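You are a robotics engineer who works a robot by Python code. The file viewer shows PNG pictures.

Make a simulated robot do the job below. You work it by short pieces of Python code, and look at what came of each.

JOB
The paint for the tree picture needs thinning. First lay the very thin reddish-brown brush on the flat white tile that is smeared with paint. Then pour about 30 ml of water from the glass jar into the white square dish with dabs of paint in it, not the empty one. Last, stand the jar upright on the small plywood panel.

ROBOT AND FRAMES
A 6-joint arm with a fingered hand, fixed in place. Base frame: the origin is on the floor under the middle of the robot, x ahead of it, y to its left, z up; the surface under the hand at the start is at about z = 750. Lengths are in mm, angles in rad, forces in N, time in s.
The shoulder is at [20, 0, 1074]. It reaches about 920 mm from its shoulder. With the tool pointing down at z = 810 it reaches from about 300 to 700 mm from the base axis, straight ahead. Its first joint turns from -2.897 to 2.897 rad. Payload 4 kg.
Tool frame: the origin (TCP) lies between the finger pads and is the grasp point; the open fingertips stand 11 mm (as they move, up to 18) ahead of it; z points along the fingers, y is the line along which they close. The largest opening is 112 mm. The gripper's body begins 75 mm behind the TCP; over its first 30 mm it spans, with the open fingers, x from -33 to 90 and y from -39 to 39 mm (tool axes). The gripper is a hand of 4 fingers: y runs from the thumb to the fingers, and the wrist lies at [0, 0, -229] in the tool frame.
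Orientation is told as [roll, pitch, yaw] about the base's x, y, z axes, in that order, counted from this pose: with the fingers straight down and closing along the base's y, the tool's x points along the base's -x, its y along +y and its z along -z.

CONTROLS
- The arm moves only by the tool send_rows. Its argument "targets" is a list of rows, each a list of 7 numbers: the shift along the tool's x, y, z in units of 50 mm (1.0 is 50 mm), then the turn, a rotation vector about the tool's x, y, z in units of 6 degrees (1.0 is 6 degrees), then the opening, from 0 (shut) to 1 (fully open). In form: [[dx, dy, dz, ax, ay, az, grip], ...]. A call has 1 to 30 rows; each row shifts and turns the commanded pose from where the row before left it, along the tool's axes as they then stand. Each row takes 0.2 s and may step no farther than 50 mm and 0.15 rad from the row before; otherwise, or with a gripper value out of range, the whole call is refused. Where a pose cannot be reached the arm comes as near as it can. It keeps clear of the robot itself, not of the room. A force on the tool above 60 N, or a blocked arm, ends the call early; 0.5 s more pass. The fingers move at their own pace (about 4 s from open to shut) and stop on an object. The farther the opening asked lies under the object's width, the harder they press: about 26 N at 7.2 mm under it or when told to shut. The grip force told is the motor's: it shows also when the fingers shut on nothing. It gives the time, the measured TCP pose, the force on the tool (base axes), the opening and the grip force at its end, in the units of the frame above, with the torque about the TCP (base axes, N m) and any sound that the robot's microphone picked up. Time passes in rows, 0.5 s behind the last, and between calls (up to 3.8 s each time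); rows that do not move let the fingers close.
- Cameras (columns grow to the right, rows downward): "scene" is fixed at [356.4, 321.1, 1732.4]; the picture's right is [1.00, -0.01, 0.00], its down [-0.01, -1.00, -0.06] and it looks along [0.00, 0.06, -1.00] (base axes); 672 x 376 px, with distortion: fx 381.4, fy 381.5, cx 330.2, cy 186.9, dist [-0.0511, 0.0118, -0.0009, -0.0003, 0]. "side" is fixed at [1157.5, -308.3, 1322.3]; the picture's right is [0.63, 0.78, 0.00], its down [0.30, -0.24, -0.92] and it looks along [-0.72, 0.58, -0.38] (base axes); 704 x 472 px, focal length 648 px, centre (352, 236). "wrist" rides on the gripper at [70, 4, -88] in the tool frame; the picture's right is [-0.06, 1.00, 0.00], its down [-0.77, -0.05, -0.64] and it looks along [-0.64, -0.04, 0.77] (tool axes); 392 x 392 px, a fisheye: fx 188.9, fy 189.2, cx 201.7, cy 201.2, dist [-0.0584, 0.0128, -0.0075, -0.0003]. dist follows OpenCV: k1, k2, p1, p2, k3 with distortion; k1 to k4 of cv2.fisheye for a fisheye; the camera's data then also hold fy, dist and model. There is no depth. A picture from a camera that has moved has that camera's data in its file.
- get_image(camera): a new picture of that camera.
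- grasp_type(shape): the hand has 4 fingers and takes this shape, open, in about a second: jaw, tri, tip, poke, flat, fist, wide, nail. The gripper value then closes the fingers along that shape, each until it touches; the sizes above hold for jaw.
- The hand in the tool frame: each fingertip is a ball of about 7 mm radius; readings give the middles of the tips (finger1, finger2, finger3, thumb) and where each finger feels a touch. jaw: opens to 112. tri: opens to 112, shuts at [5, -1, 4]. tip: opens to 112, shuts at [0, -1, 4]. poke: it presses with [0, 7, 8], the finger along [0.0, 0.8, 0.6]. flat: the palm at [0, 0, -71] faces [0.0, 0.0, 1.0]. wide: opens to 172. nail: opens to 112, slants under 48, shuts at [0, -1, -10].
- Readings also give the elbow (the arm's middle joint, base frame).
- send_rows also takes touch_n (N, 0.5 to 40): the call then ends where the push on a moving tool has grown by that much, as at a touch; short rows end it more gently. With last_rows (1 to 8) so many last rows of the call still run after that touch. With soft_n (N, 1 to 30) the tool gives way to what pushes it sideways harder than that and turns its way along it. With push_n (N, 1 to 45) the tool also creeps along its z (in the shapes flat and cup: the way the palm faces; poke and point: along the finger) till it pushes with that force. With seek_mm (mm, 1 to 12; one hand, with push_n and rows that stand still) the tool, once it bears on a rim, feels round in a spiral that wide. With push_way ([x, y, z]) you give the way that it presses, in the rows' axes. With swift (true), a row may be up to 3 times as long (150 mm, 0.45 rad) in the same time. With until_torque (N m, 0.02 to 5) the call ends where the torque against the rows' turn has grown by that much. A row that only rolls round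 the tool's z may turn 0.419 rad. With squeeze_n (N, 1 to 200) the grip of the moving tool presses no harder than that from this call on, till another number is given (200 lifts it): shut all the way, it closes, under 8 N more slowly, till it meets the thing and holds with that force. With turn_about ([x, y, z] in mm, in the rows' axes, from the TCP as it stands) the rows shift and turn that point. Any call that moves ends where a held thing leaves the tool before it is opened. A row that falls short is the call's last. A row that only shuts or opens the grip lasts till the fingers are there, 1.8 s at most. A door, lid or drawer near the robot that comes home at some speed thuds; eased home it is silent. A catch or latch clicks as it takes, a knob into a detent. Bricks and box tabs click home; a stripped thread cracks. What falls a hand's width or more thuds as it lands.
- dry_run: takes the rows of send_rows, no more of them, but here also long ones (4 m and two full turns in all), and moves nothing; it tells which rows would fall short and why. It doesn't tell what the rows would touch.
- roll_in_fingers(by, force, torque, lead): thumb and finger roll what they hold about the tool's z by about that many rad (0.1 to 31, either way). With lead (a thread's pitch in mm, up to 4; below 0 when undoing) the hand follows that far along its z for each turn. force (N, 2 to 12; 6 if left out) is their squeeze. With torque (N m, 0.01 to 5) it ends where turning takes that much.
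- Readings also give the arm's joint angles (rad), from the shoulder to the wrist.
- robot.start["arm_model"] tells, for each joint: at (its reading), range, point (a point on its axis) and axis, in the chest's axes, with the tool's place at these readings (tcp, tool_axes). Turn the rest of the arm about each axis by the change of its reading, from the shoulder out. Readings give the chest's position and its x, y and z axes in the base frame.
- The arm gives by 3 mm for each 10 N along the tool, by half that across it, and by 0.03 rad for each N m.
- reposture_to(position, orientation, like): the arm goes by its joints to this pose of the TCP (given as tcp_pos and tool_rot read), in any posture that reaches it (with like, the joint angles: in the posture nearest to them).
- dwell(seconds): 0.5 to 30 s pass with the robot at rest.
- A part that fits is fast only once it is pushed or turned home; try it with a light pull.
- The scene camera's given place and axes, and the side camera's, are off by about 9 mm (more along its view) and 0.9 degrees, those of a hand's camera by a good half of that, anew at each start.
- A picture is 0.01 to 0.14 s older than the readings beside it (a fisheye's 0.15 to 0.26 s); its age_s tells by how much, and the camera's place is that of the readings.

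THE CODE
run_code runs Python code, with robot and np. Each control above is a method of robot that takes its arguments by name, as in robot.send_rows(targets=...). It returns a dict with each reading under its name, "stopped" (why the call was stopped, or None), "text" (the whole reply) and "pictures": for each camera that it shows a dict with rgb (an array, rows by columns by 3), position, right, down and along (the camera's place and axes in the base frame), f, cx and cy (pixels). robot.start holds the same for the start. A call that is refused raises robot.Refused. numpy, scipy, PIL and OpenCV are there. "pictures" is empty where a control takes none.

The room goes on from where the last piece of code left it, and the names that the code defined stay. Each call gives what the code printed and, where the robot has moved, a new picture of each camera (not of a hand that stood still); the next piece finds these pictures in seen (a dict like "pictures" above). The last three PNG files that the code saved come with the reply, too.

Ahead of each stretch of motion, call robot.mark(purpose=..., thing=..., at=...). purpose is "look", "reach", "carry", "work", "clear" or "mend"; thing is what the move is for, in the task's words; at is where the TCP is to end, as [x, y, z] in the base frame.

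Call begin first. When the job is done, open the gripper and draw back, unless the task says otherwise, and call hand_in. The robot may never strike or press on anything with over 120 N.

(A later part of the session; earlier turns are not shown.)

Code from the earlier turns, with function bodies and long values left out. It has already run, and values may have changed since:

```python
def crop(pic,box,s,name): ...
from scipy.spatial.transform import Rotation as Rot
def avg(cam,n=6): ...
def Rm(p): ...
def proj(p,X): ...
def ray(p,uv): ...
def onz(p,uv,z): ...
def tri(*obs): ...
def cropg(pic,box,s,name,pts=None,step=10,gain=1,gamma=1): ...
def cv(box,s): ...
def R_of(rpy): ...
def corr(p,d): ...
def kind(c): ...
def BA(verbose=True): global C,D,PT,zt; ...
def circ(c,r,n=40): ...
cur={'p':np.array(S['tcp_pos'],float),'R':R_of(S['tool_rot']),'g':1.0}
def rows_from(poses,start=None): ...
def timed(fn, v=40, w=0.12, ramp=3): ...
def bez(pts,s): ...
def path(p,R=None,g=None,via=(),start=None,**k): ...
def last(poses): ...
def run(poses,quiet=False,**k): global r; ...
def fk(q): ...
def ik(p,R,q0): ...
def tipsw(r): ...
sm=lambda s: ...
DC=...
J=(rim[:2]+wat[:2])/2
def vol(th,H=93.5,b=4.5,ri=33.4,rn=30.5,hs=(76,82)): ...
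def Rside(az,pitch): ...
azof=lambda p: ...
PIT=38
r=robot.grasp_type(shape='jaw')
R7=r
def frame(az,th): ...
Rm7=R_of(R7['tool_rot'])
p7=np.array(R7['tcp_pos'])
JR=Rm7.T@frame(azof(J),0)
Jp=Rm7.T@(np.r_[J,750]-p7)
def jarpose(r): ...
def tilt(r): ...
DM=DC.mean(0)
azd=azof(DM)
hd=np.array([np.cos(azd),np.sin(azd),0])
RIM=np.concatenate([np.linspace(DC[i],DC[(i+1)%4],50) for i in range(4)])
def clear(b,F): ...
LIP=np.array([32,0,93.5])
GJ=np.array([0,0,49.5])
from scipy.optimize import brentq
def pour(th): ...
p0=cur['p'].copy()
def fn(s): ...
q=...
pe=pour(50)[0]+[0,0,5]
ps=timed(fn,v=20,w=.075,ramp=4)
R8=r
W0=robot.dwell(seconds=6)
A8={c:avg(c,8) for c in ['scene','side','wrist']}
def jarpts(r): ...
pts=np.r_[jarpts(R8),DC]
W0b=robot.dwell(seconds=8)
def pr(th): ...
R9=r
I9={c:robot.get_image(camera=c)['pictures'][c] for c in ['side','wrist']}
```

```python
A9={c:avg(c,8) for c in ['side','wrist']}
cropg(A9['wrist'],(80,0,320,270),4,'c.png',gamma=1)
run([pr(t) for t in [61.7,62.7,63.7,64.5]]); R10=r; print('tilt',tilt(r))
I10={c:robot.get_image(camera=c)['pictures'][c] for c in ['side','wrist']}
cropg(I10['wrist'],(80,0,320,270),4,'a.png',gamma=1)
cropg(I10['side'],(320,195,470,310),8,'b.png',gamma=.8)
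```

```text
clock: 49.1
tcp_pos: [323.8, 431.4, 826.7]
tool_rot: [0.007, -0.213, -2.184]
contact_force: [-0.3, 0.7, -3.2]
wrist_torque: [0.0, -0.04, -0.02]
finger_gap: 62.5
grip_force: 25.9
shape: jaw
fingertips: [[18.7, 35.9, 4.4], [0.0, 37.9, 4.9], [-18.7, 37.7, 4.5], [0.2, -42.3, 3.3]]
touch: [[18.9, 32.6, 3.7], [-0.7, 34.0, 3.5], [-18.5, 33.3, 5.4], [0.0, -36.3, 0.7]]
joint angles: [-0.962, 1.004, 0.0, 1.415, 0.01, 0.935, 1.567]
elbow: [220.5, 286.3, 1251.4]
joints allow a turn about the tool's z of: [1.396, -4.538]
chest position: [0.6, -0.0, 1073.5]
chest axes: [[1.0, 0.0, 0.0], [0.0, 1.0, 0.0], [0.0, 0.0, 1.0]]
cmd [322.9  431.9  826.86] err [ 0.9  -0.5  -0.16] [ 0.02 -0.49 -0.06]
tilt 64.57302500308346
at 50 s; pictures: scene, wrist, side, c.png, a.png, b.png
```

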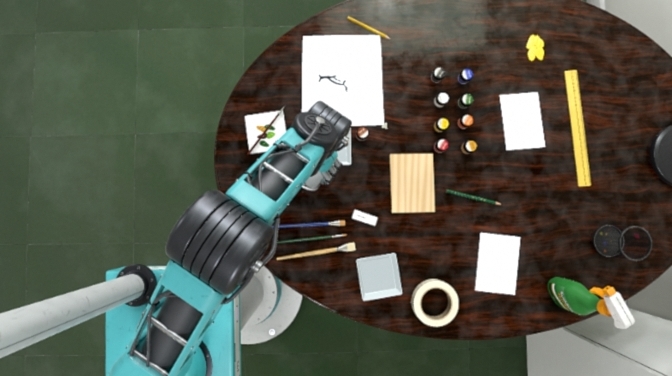

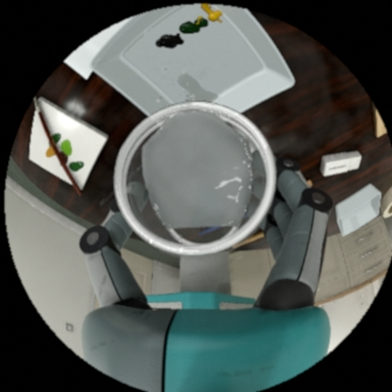

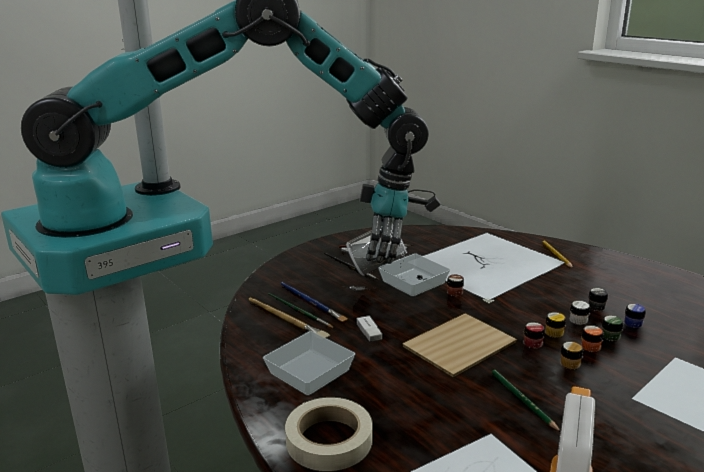

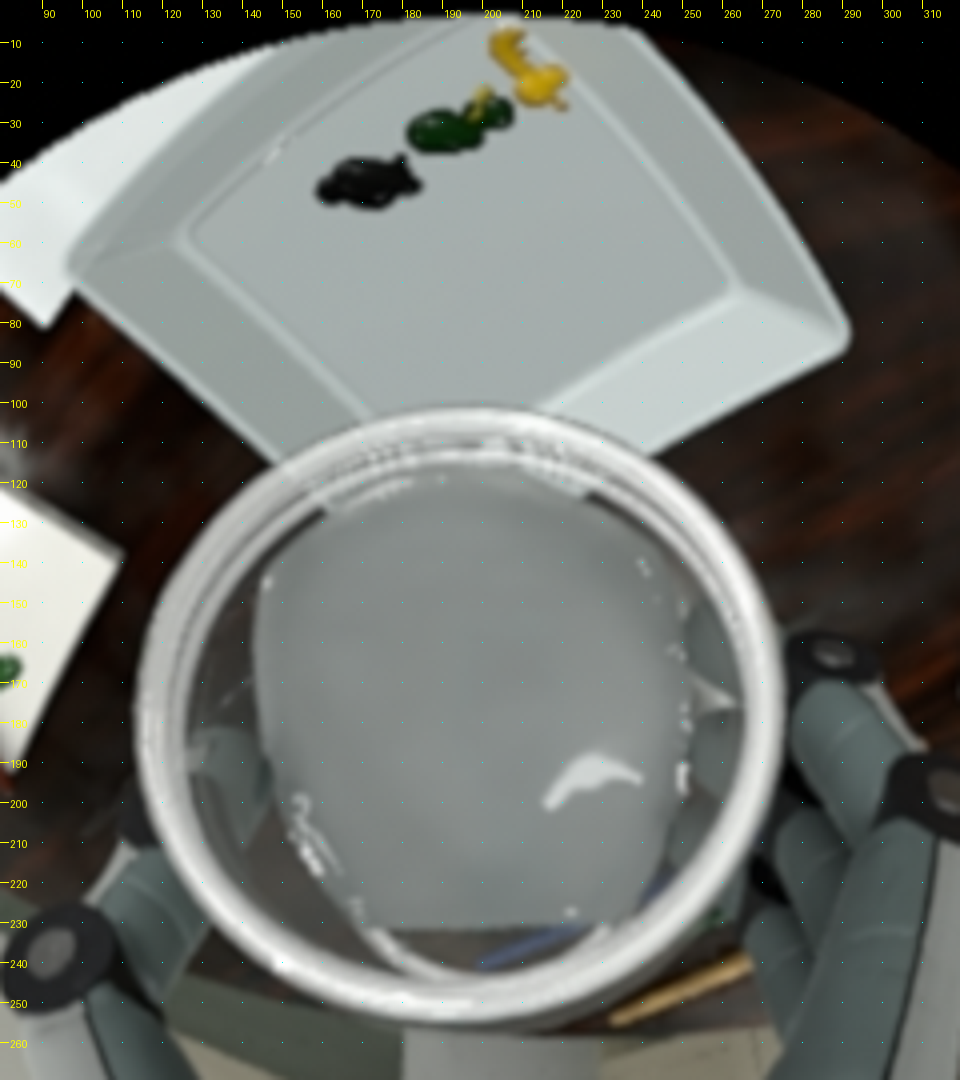

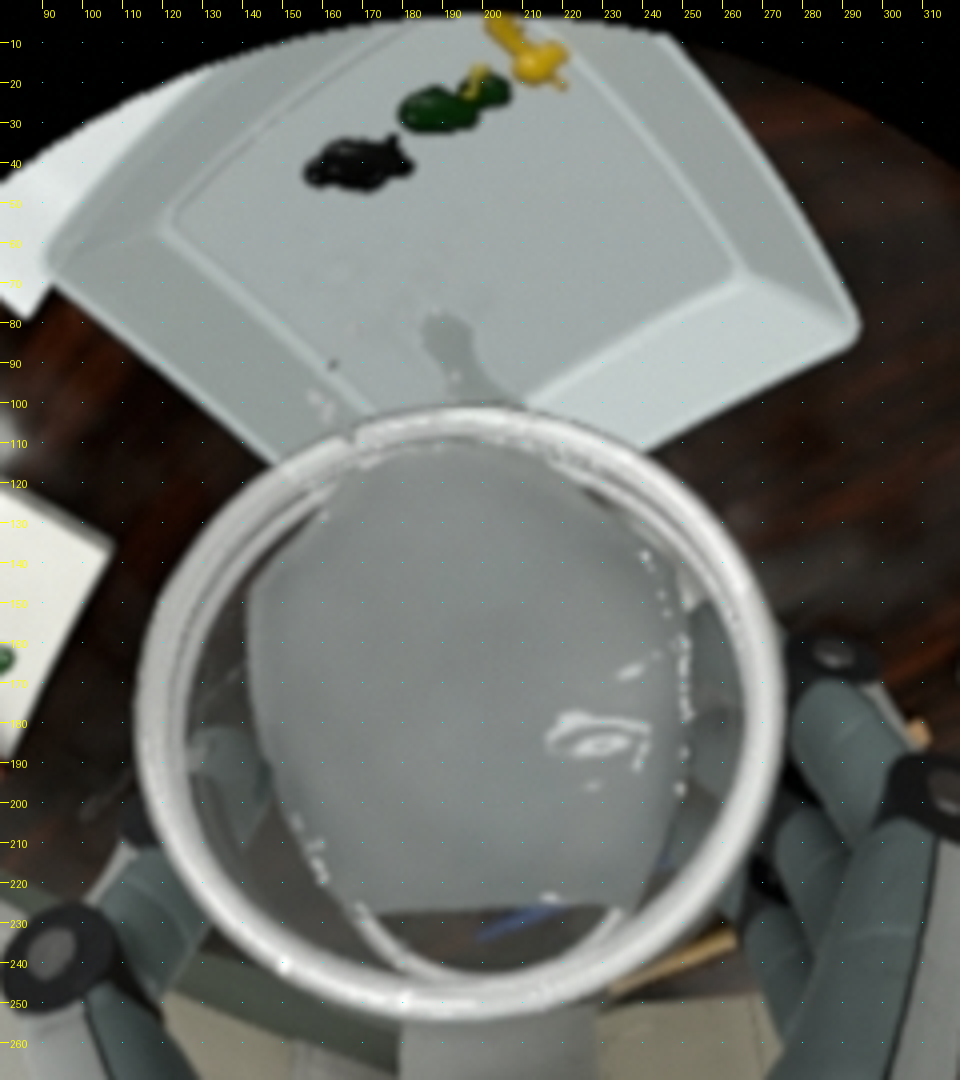

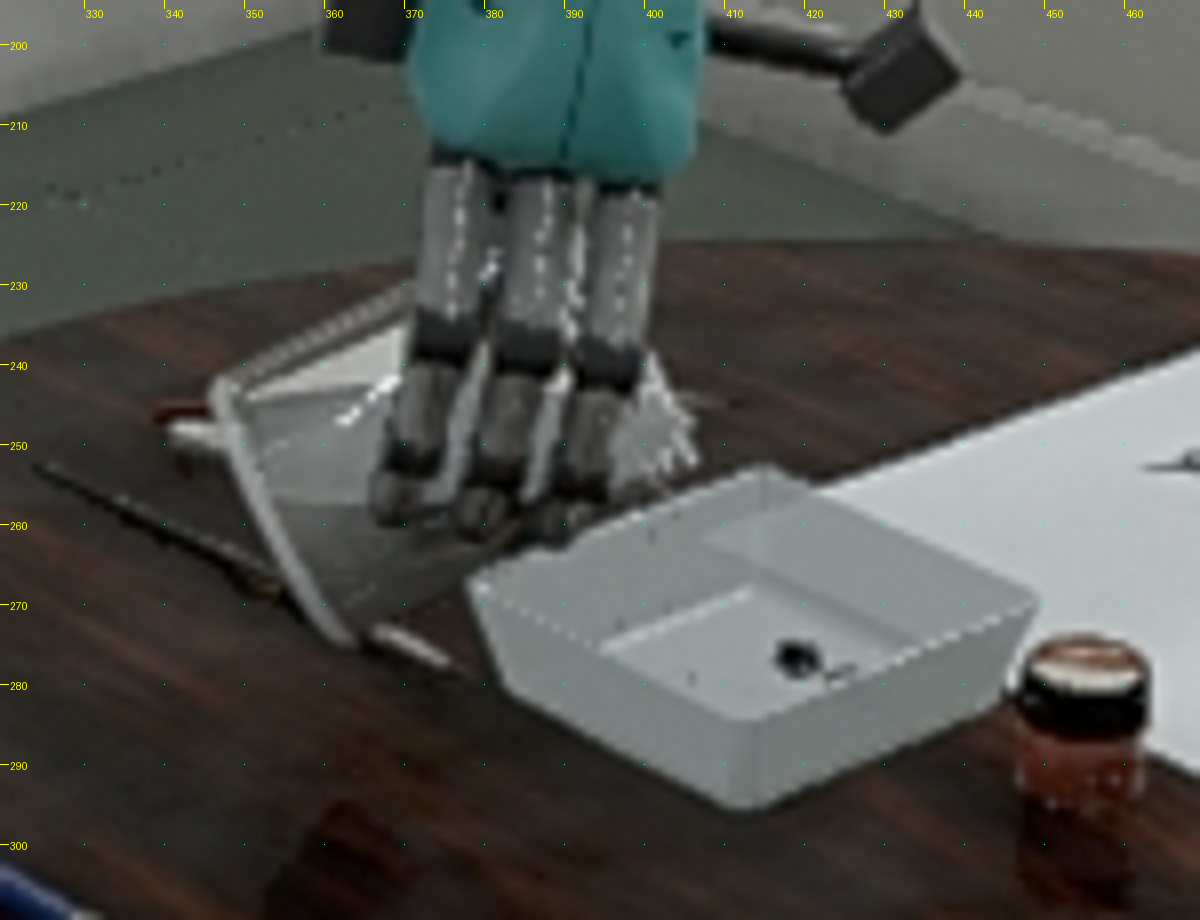

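```python
S10=seen
I11={c:robot.get_image(camera=c)['pictures'][c] for c in ['side','wrist']}
cropg(S10['side'],(320,215,470,320),8,'a.png',gamma=.7)
cropg(I11['side'],(320,215,470,320),8,'b.png',gamma=.7)
cropg(I11['wrist'],(80,0,320,270),4,'c.png')
print(onz(C['side'],(357,288),750))
```

```text
[310.98 388.55 750.  ]
at 53 s; pictures: a.png, b.png, c.png
```

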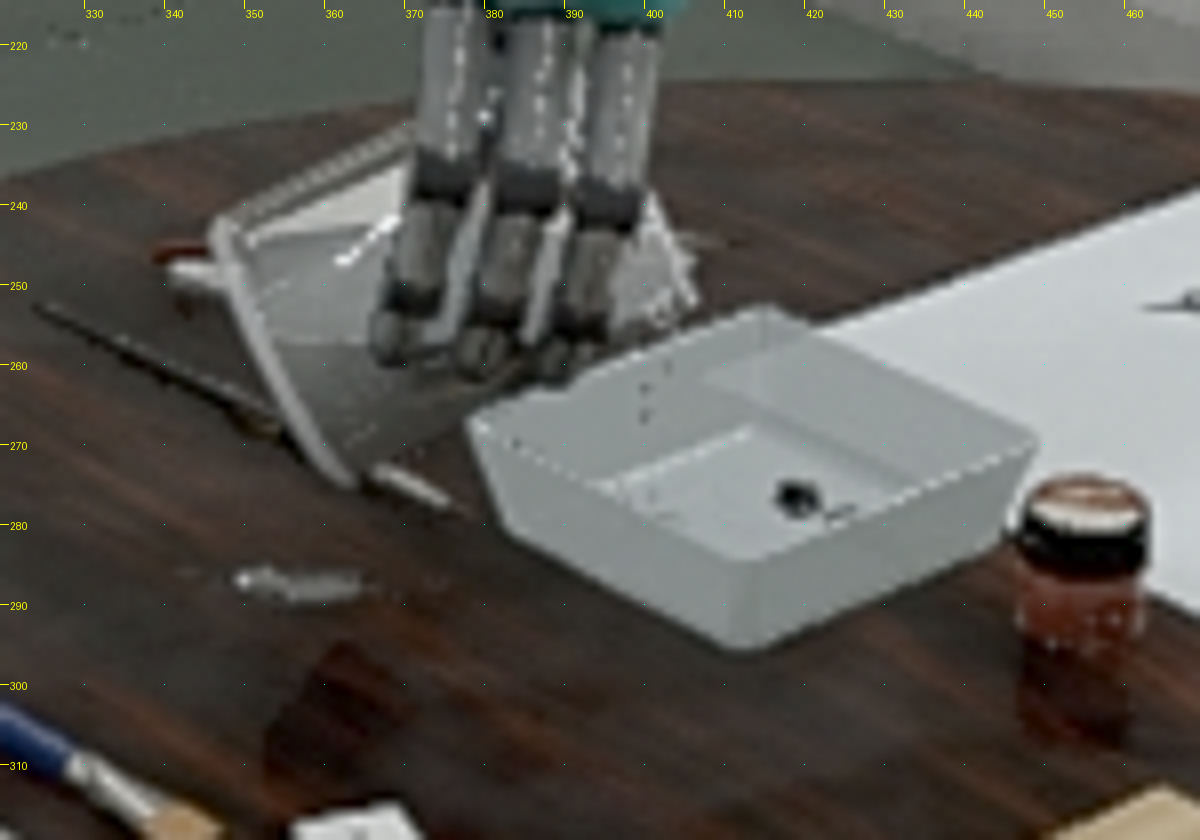

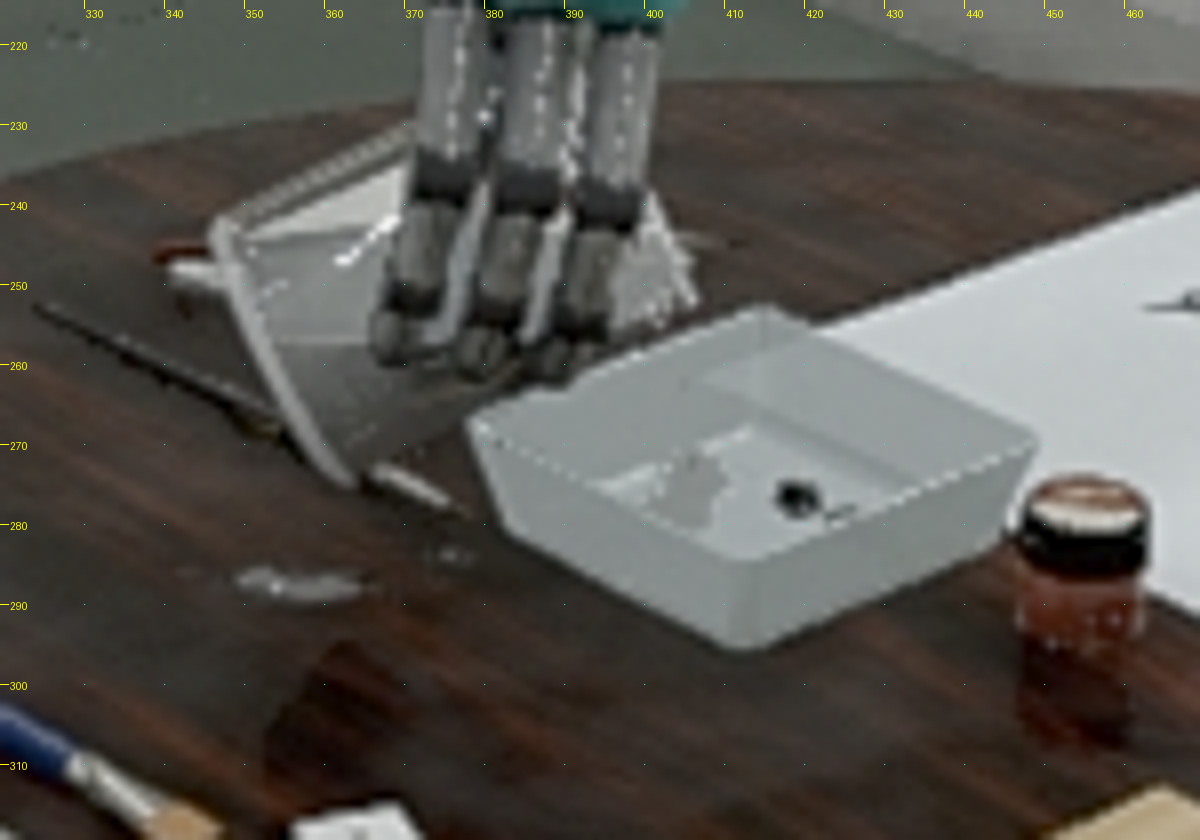

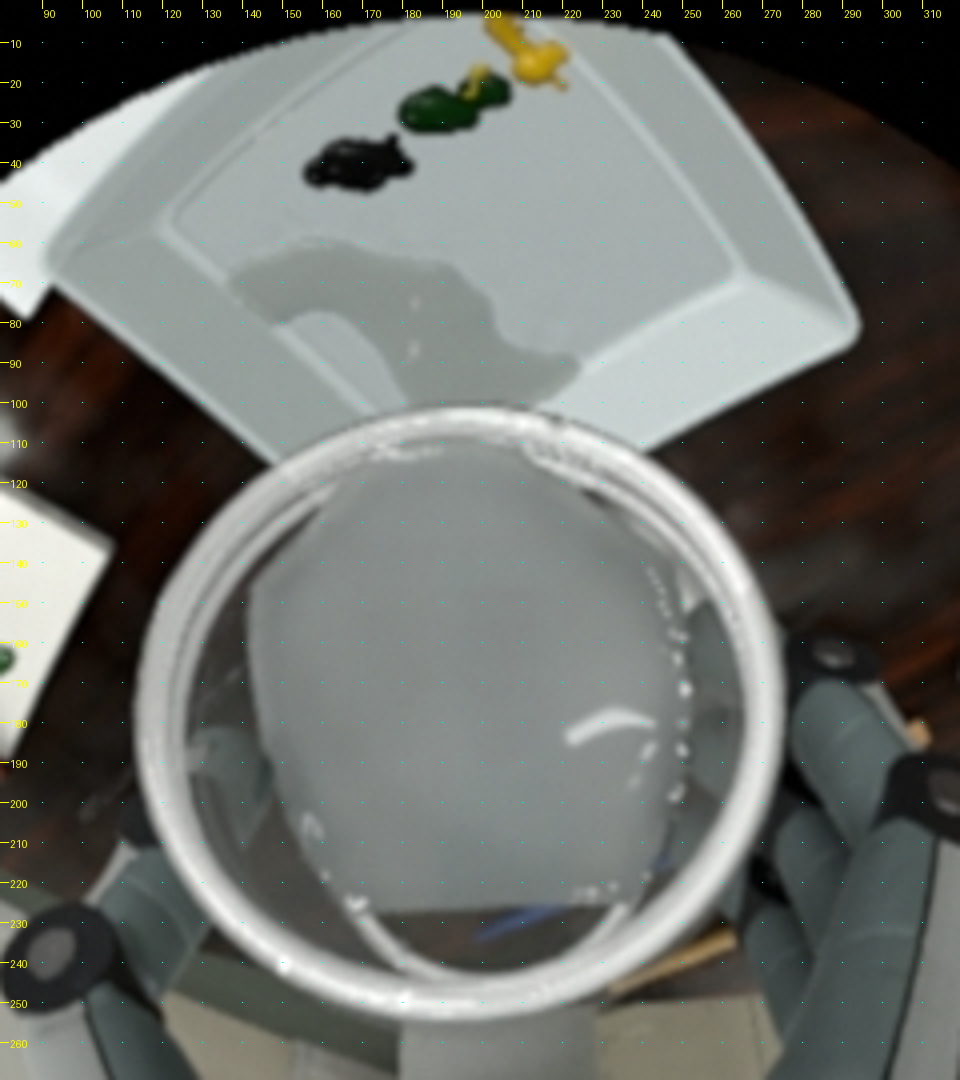

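```python
dgn=DC[1]-DC[3]; az2=np.arctan2(dgn[1],dgn[0]); h2=np.array([np.cos(az2),np.sin(az2),0]); l2=np.array([-h2[1],h2[0],0]); print(np.degrees(az2),np.linalg.norm(dgn))
HEEL=np.array([36,0,0])
for hx in [-54,-50,-46,-42]:
    for th in [64,70]:
        F=frame(az2,th)
        dz=brentq(lambda dz:clear(DM+hx*h2+[0,0,dz]-F@HEEL,F)-4,-15,40)
        lp=DM+hx*h2+[0,0,dz]+F@(LIP-HEEL); print(hx,th,'heel dz',round(dz,1),'lip',round((lp-DM)@h2,1),round(lp[2],1))
I12={c:avg(c,3) for c in ['side','wrist']}
pts=np.r_[jarpts(R10),DC]
cropg(I12['side'],(320,215,470,320),9,'a.png',gamma=.7,pts=proj(C['side'],pts))
cropg(I12['wrist'],(80,0,320,270),4,'b.png',pts=proj(corr(I12['wrist'],D[2]),pts))
```

```text
45.000422558919254 140.48943242932228
-54 64 heel dz 1.1 lip 28.3 825.9
-54 70 heel dz 0.9 lip 32.5 816.9
-50 64 heel dz -0.3 lip 32.3 824.6
-50 70 heel dz -0.6 lip 36.5 815.4
-46 64 heel dz -1.9 lip 36.3 822.9
-46 70 heel dz -2.4 lip 40.5 813.6
-42 64 heel dz -3.8 lip 40.3 821.0
-42 70 heel dz -4.6 lip 44.5 811.4
at 53 s; pictures: a.png, b.png
```

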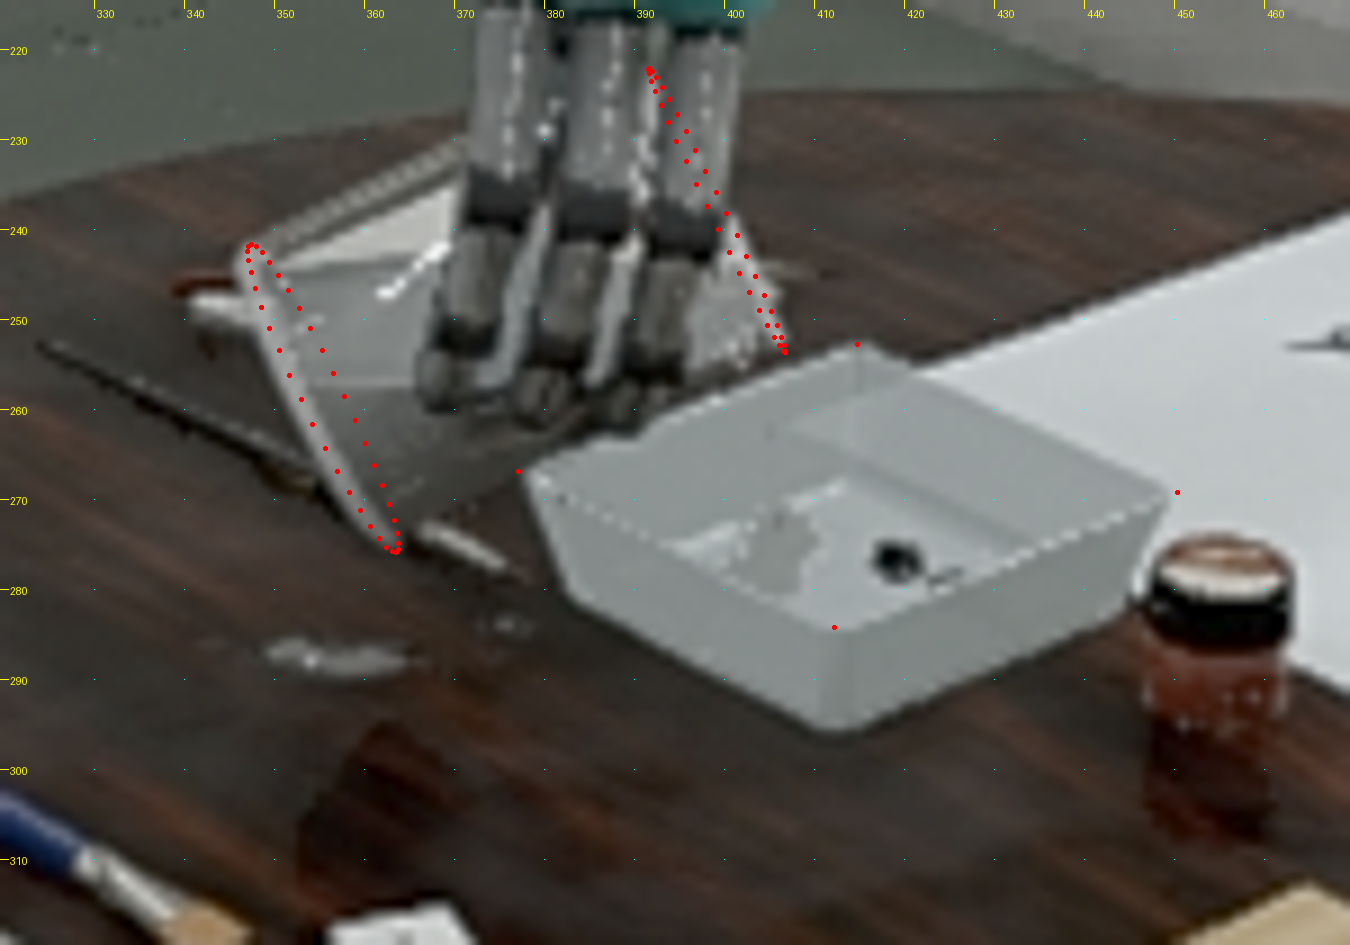

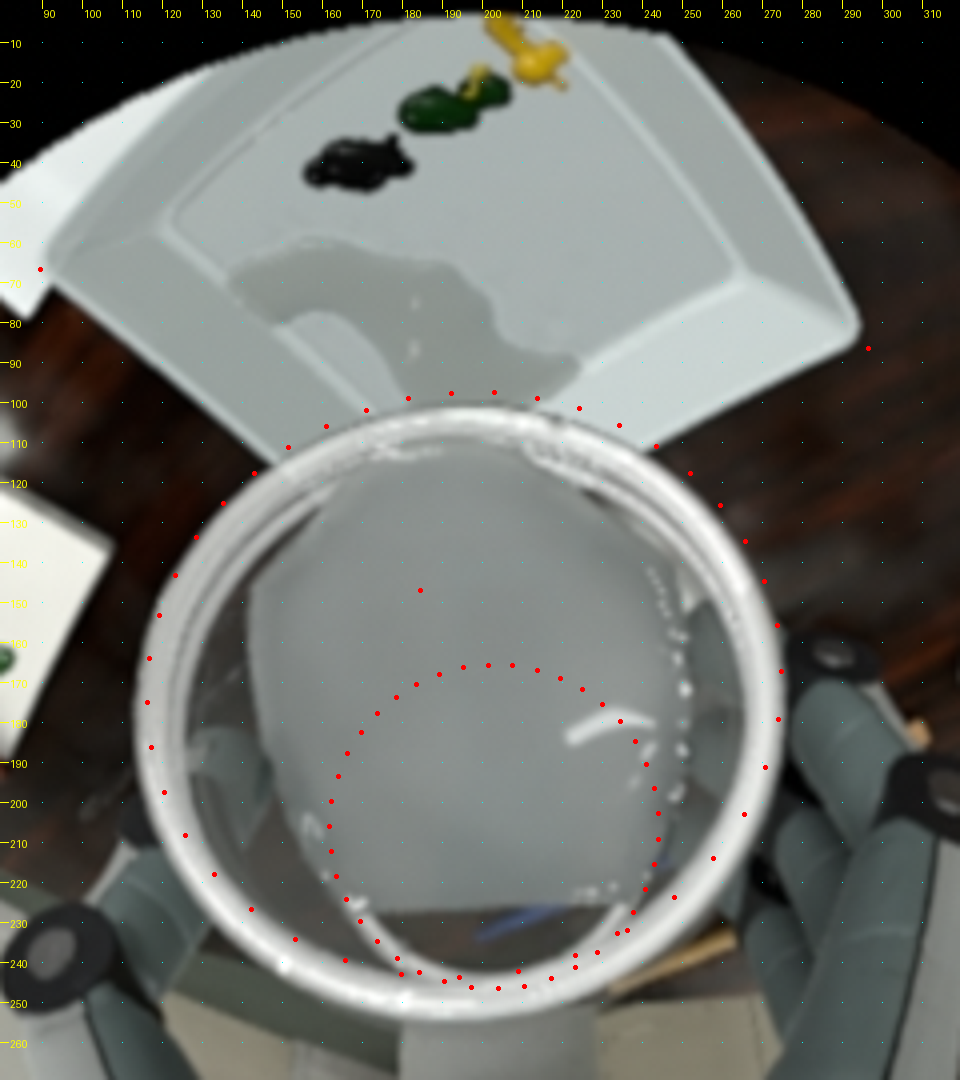

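```python
def byheel(hp,az,th):
    F=frame(az,th); b=hp-F@HEEL; return b-F@JR.T@Jp,Rside(az,PIT+th),0.
F=frame(azd,64.5); h0=cur['p']+F@JR.T@Jp+F@HEEL
h1=DM-50*h2+[0,0,1.]
print(h0,jarpose(R10)[0]+jarpose(R10)[1]@HEEL,h1)
ps=[]
N=13
for i in range(1,N+1):
    t=i/N; s=sm(t); th=64.5-5*sm(t/.33)
    hp=bez([h0,h0+[0,0,16],DM-66*h2+[0,0,15],h1],s); az=azd+(az2-azd)*s
    ps.append(byheel(hp,az,th)); F=frame(az,th); print(round(th,1),ps[-1][0],round(clear(hp-F@HEEL,F),1))
print(robot.dry_run(targets=rows_from(ps+[byheel(h1,az2,72)]))['text'])
assert min(clear(a+B@Jp,B@JR) for a,B,g in ps)>3
robot.mark(purpose='mend',thing='glass jar: bring its heel over the dish too, against drips',at=[float(x) for x in ps[-1][0]])
run(ps); R13=r; print('tilt',tilt(r))
A13={c:avg(c,4) for c in ['side','wrist']}
pts=np.r_[jarpts(r),DC]
b,F=jarpose(r)
for n,v in [('heel',HEEL),('lip',LIP)]: d=b+F@v-DM; print(n,d@h2,d@l2,d[2])
cropg(A13['side'],(335,205,485,310),9,'a.png',gamma=.7,pts=proj(C['side'],pts))
cropg(A13['wrist'],(60,0,340,270),4,'b.png',pts=proj(corr(A13['wrist'],D[2]),pts))
```

```text
[305.19 408.84 771.86] [306.18 408.19 771.73] [326.82 452.65 781.24]
63.8 [322.6  431.33 828.01] 7.5
62.3 [322.01 430.31 830.91] 9.9
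60.6 [321.72 430.04 834.7 ] 12.6
59.6 [322.34 431.68 838.53] 14.3
59.5 [324.2  435.68 841.75] 14.5
59.5 [326.77 441.11 844.26] 13.4
59.5 [329.88 447.35 845.7 ] 10.8
59.5 [333.3  453.63 845.9 ] 8.9
59.5 [336.75 459.23 844.93] 8.1
59.5 [339.91 463.62 843.1 ] 7.2
59.5 [342.48 466.61 840.99] 6.2
59.5 [344.19 468.28 839.26] 5.3
59.5 [344.8  468.81 838.57] 4.9
every row is in reach
fingertips at the last pose, as now bent (base frame): [[391.0, 462.0, 822.0], [380.0, 448.0, 828.0], [366.0, 436.0, 835.0], [324.0, 505.0, 829.0]]
clock: 56.5
tcp_pos: [346.1, 467.3, 838.7]
tool_rot: [0.006, -0.123, -2.363]
contact_force: [0.3, -0.2, -2.4]
wrist_torque: [0.06, 0.0, 0.01]
finger_gap: 62.5
grip_force: 26.4
shape: jaw
fingertips: [[18.7, 35.9, 4.4], [0.0, 37.9, 4.9], [-18.7, 37.7, 4.5], [0.2, -42.3, 3.3]]
touch: [[18.4, 31.5, 4.8], [-0.9, 33.6, 3.7], [-19.2, 33.0, 4.9], [-0.4, -36.2, 0.7]]
joint angles: [-0.953, 1.026, 0.0, 1.293, -0.028, 0.944, 1.765]
elbow: [223.2, 286.9, 1241.2]
joints allow a turn about the tool's z of: [1.222, -4.712]
chest position: [0.6, -0.0, 1073.5]
chest axes: [[1.0, 0.0, 0.0], [0.0, 1.0, 0.0], [0.0, 0.0, 1.0]]
cmd [344.8  468.81 838.57] err [ 1.3  -1.51  0.13] [ 0.08 -0.56 -0.35]
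tilt 59.416227480017895
heel -50.06515624797154 -2.002768150033011 1.0950052857269839
lip 28.392130890023928 -2.248890609760165 52.111115669418155
at 57 s; pictures: scene, wrist, side, a.png, b.png
```

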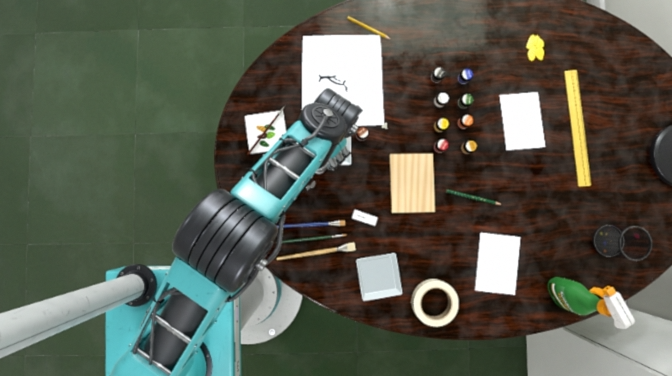

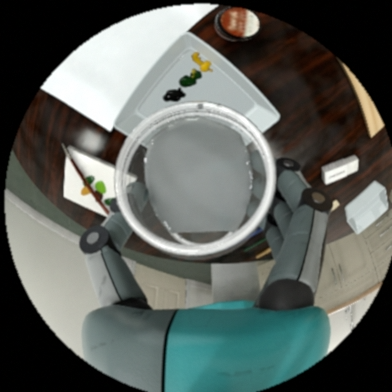

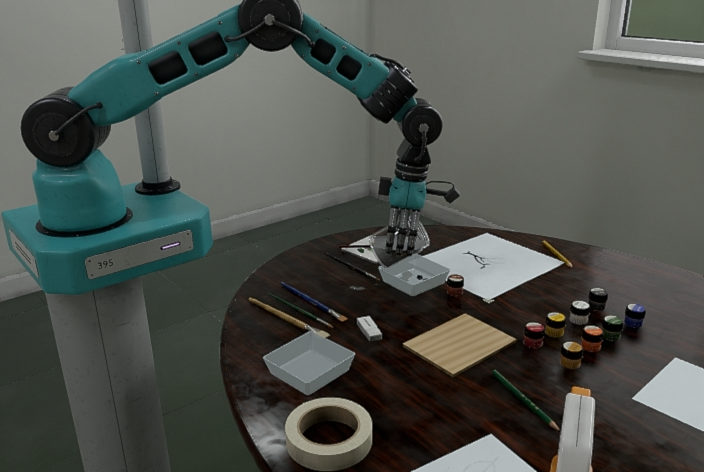

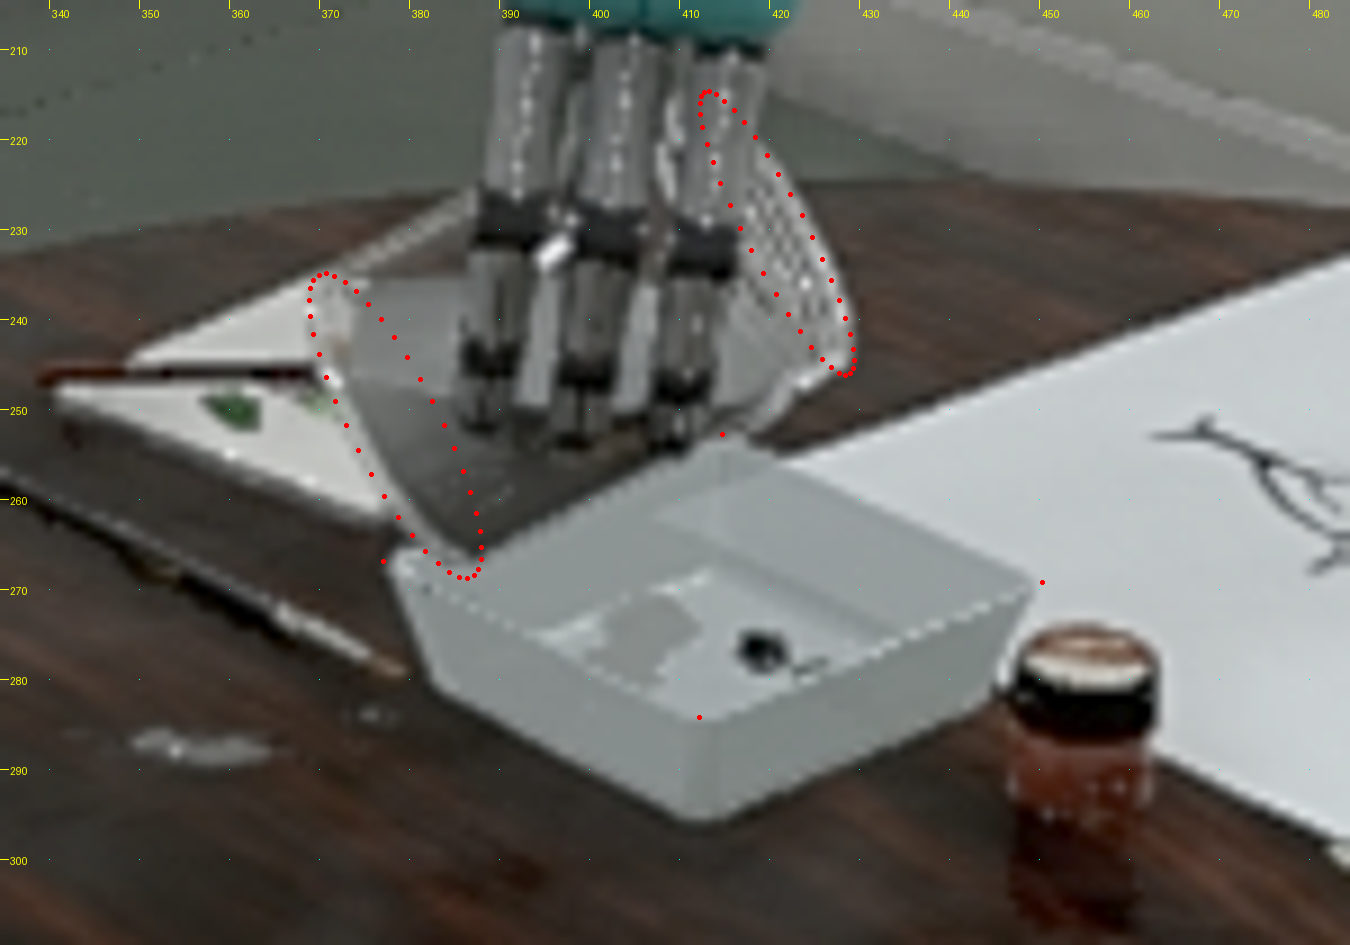

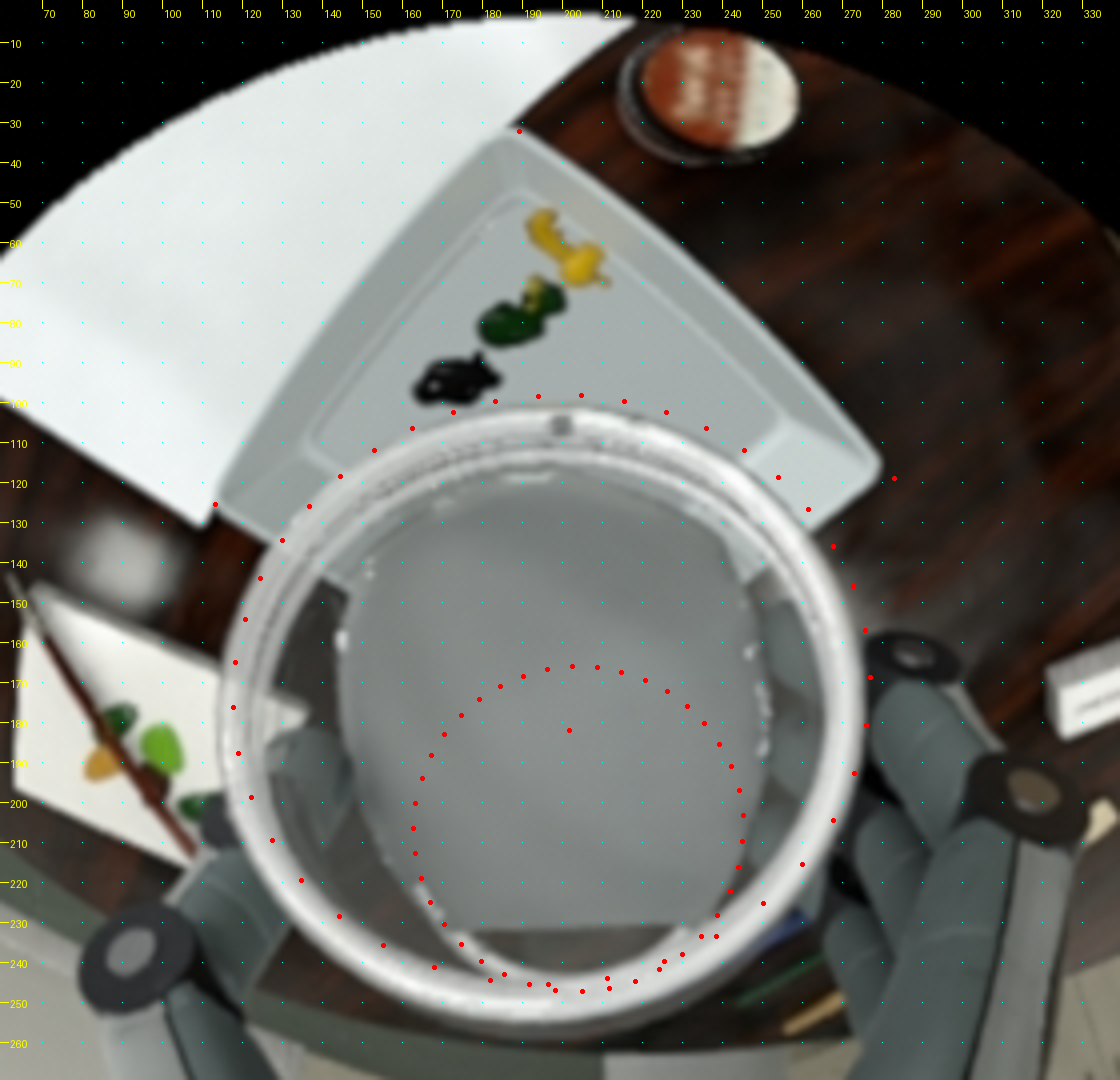

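```python
def edge_y(pic,xs,y0,y1,sign=-1):
    g=pic['rgb'].astype(float).mean(2); out=[]
    for x in xs:
        d=sign*np.diff(g[y0:y1,x-1:x+2].mean(1)); k=int(np.argmax(d)); a,b=max(k-2,0),min(k+3,len(d)); w=np.clip(d[a:b],0,None)
        out.append(y0+.5+(w*np.arange(a,b)).sum()/w.sum())
    return np.array(out)
# jar in the wrist camera's frame, averaged over the readings
JC=[]
for pic,rr in [(A8['wrist'],R8),(A9['wrist'],R9),(I12['wrist'],R10),(A13['wrist'],R13)]:
    c=corr(pic,D[2]); b,F=jarpose(rr); JC.append((F.T@(c['position']-b),Rm(c)@F))
cj=dict(A9['wrist']); cj['position']=np.mean([j[0] for j in JC],0); cj['right'],cj['down'],cj['along']=np.mean([j[1] for j in JC],0)
def Vc(th,xc,H=93.5,b=4.5,ri=33.4,rn=30.5):
    z=np.linspace(b,H,600); rr=np.interp(z,[0,72,80,200],[ri,ri,rn,rn]); a=np.clip((xc+(z-b)/np.tan(np.radians(th)))/rr,-1,1)
    return np.trapezoid(rr**2*(np.arccos(a)-a*np.sqrt(1-a*a)),z)/1000
def meas(pic,rr,y0=212,y1=238):
    xs=np.arange(180,222,2); ys=edge_y(pic,xs,y0,y1); m=np.abs(ys-np.median(ys))<1.5; k=np.polyfit(xs[m],ys[m],1); y=np.polyval(k,201)
    xc=onz(cj,(201,y),4.5)[0]; th=tilt(rr); return round(th,2),round(y,2),round(xc,2),round(Vc(th,xc),1),'head',round((30.5-xc-89/np.tan(np.radians(th)))*np.sin(np.radians(th)),2)
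for pic,rr in [(A9['wrist'],R9),(I10['wrist'],R10),(I12['wrist'],R10),(A13['wrist'],R13),(avg('wrist',4),R13)]: print(*meas(pic,rr))
```

```text
60.85 231.41 -23.09 144.0 head 3.45
64.57 226.62 -19.12 141.7 head 6.6
64.57 226.77 -19.25 142.4 head 6.72
59.42 231.52 -23.18 137.3 head 0.93
59.42 231.52 -23.18 137.3 head 0.93
at 57 s; pictures: none, as the robot has not moved
```

```python
h1b=h1+1.7*l2+[0,0,-.8]
ths=[60.3,61.6,62.9,64,65,65.9,66.7,67.4,68,68.5,69]
ps=[byheel(h1+(h1b-h1)*min(1,(i+1)/4),az2,t) for i,t in enumerate(ths)]
robot.mark(purpose='work',thing='pour water from the glass jar into the white square dish with dabs of paint',at=[float(x) for x in ps[-1][0]])
run(ps); R14=r; print('tilt',tilt(r))
I14={c:robot.get_image(camera=c)['pictures'][c] for c in ['side','wrist']}
print(*meas(I14['wrist'],R14,205,232))
cropg(I14['side'],(335,205,485,310),8,'a.png',gamma=.7)
cropg(I14['wrist'],(60,0,340,270),4,'b.png')
```

```text
clock: 59.5
tcp_pos: [349.8, 476.0, 833.3]
tool_rot: [0.003, -0.287, -2.362]
contact_force: [-0.2, 0.2, -2.1]
wrist_torque: [0.01, -0.03, -0.02]
finger_gap: 62.5
grip_force: 26.0
shape: jaw
fingertips: [[18.7, 35.9, 4.4], [0.0, 37.9, 4.9], [-18.7, 37.7, 4.5], [0.2, -42.3, 3.3]]
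touch: [[18.8, 32.2, 4.3], [-0.9, 33.7, 4.0], [-18.9, 33.1, 5.4], [0.1, -37.3, 1.1]]
joint angles: [-0.93, 1.175, 0.0, 0.99, -0.127, 1.262, 1.836]
elbow: [243.1, 298.9, 1191.0]
joints allow a turn about the tool's z of: [1.047, -4.712]
chest position: [0.6, -0.0, 1073.5]
chest axes: [[1.0, 0.0, 0.0], [0.0, 1.0, 0.0], [0.0, 0.0, 1.0]]
cmd [350.06 476.47 833.  ] err [-0.26 -0.47  0.3 ] [ 0.28 -0.51 -0.28]
tilt 68.81230316611774
68.81 219.74 -13.4 131.0 head 8.77
at 61 s; pictures: scene, wrist, side, a.png, b.png
```

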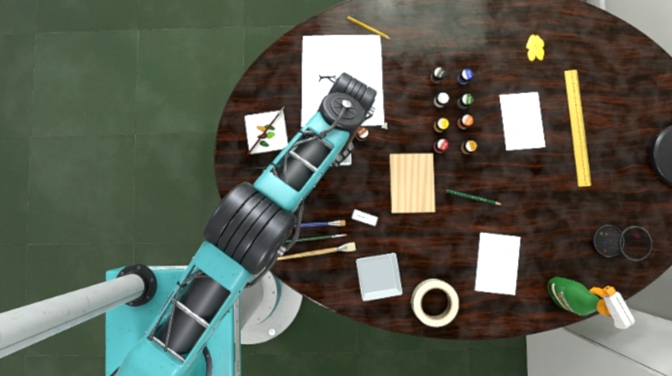

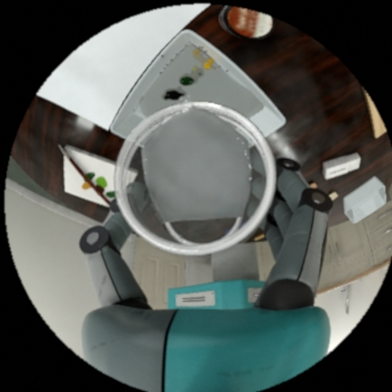

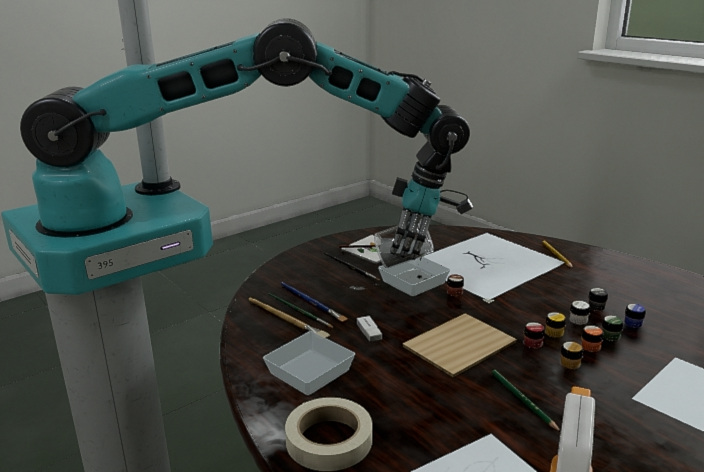

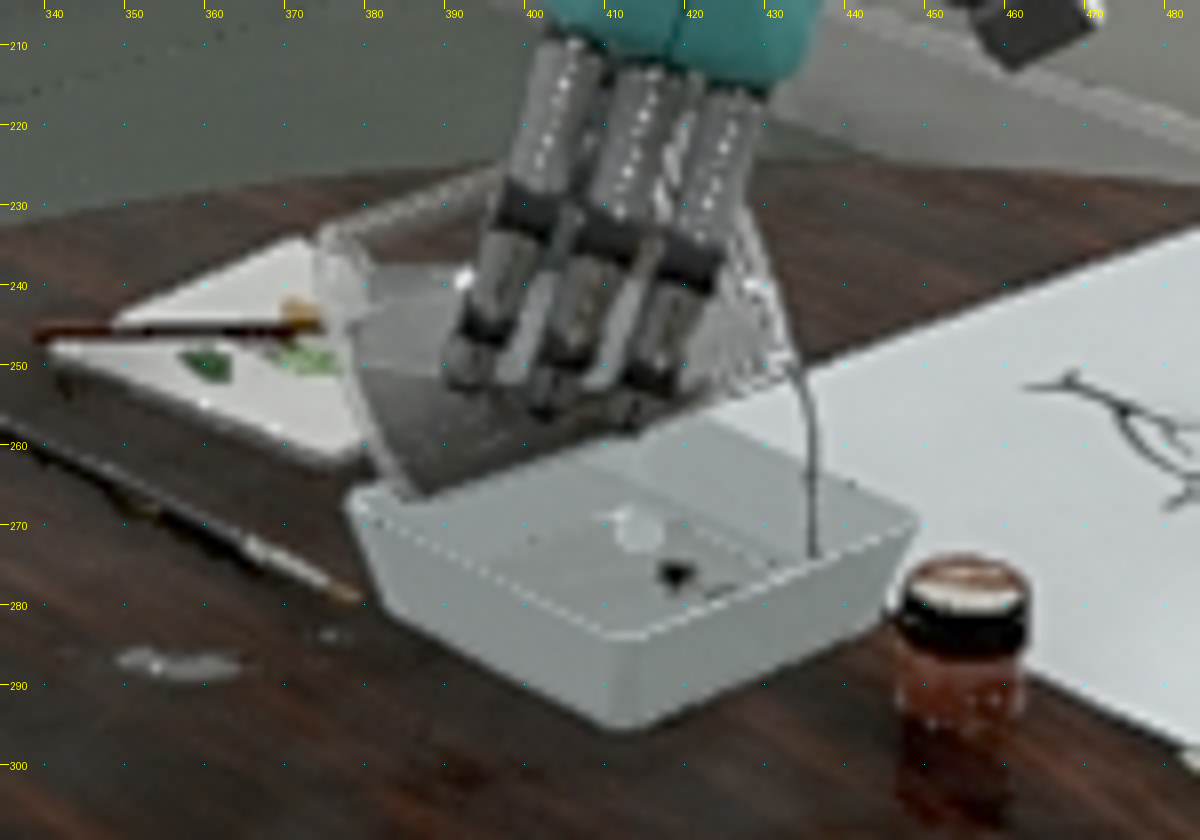

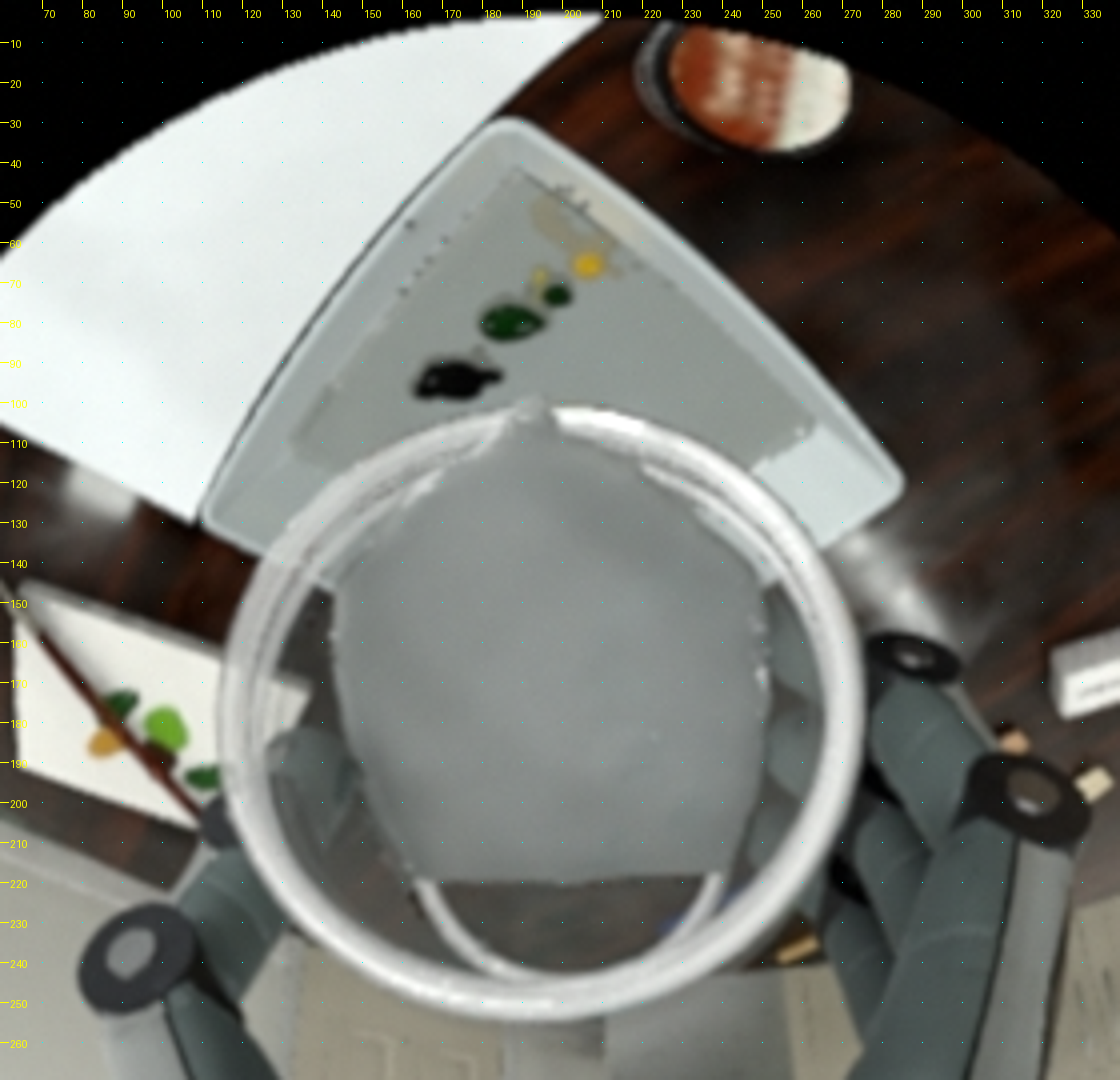

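```python
w=robot.get_image(camera='wrist')['pictures']['wrist']; print(*meas(w,R14,205,232))
W1=robot.dwell(seconds=6); print(W1['mean force'],W1['clock'],tilt(W1))
A15={c:avg(c,4) for c in ['side','wrist']}
print(*meas(A15['wrist'],W1,205,232))
cropg(A15['side'],(335,205,485,310),8,'a.png',gamma=.7)
cropg(A15['wrist'],(60,0,340,270),4,'b.png')
```

```text
68.81 217.38 -11.43 120.2 head 6.93
[-0.03, -0.09, -2.53] 72.1 68.81230316611776
68.81 216.87 -11.01 117.9 head 6.53
at 72 s; pictures: scene, wrist, side, a.png, b.png
```

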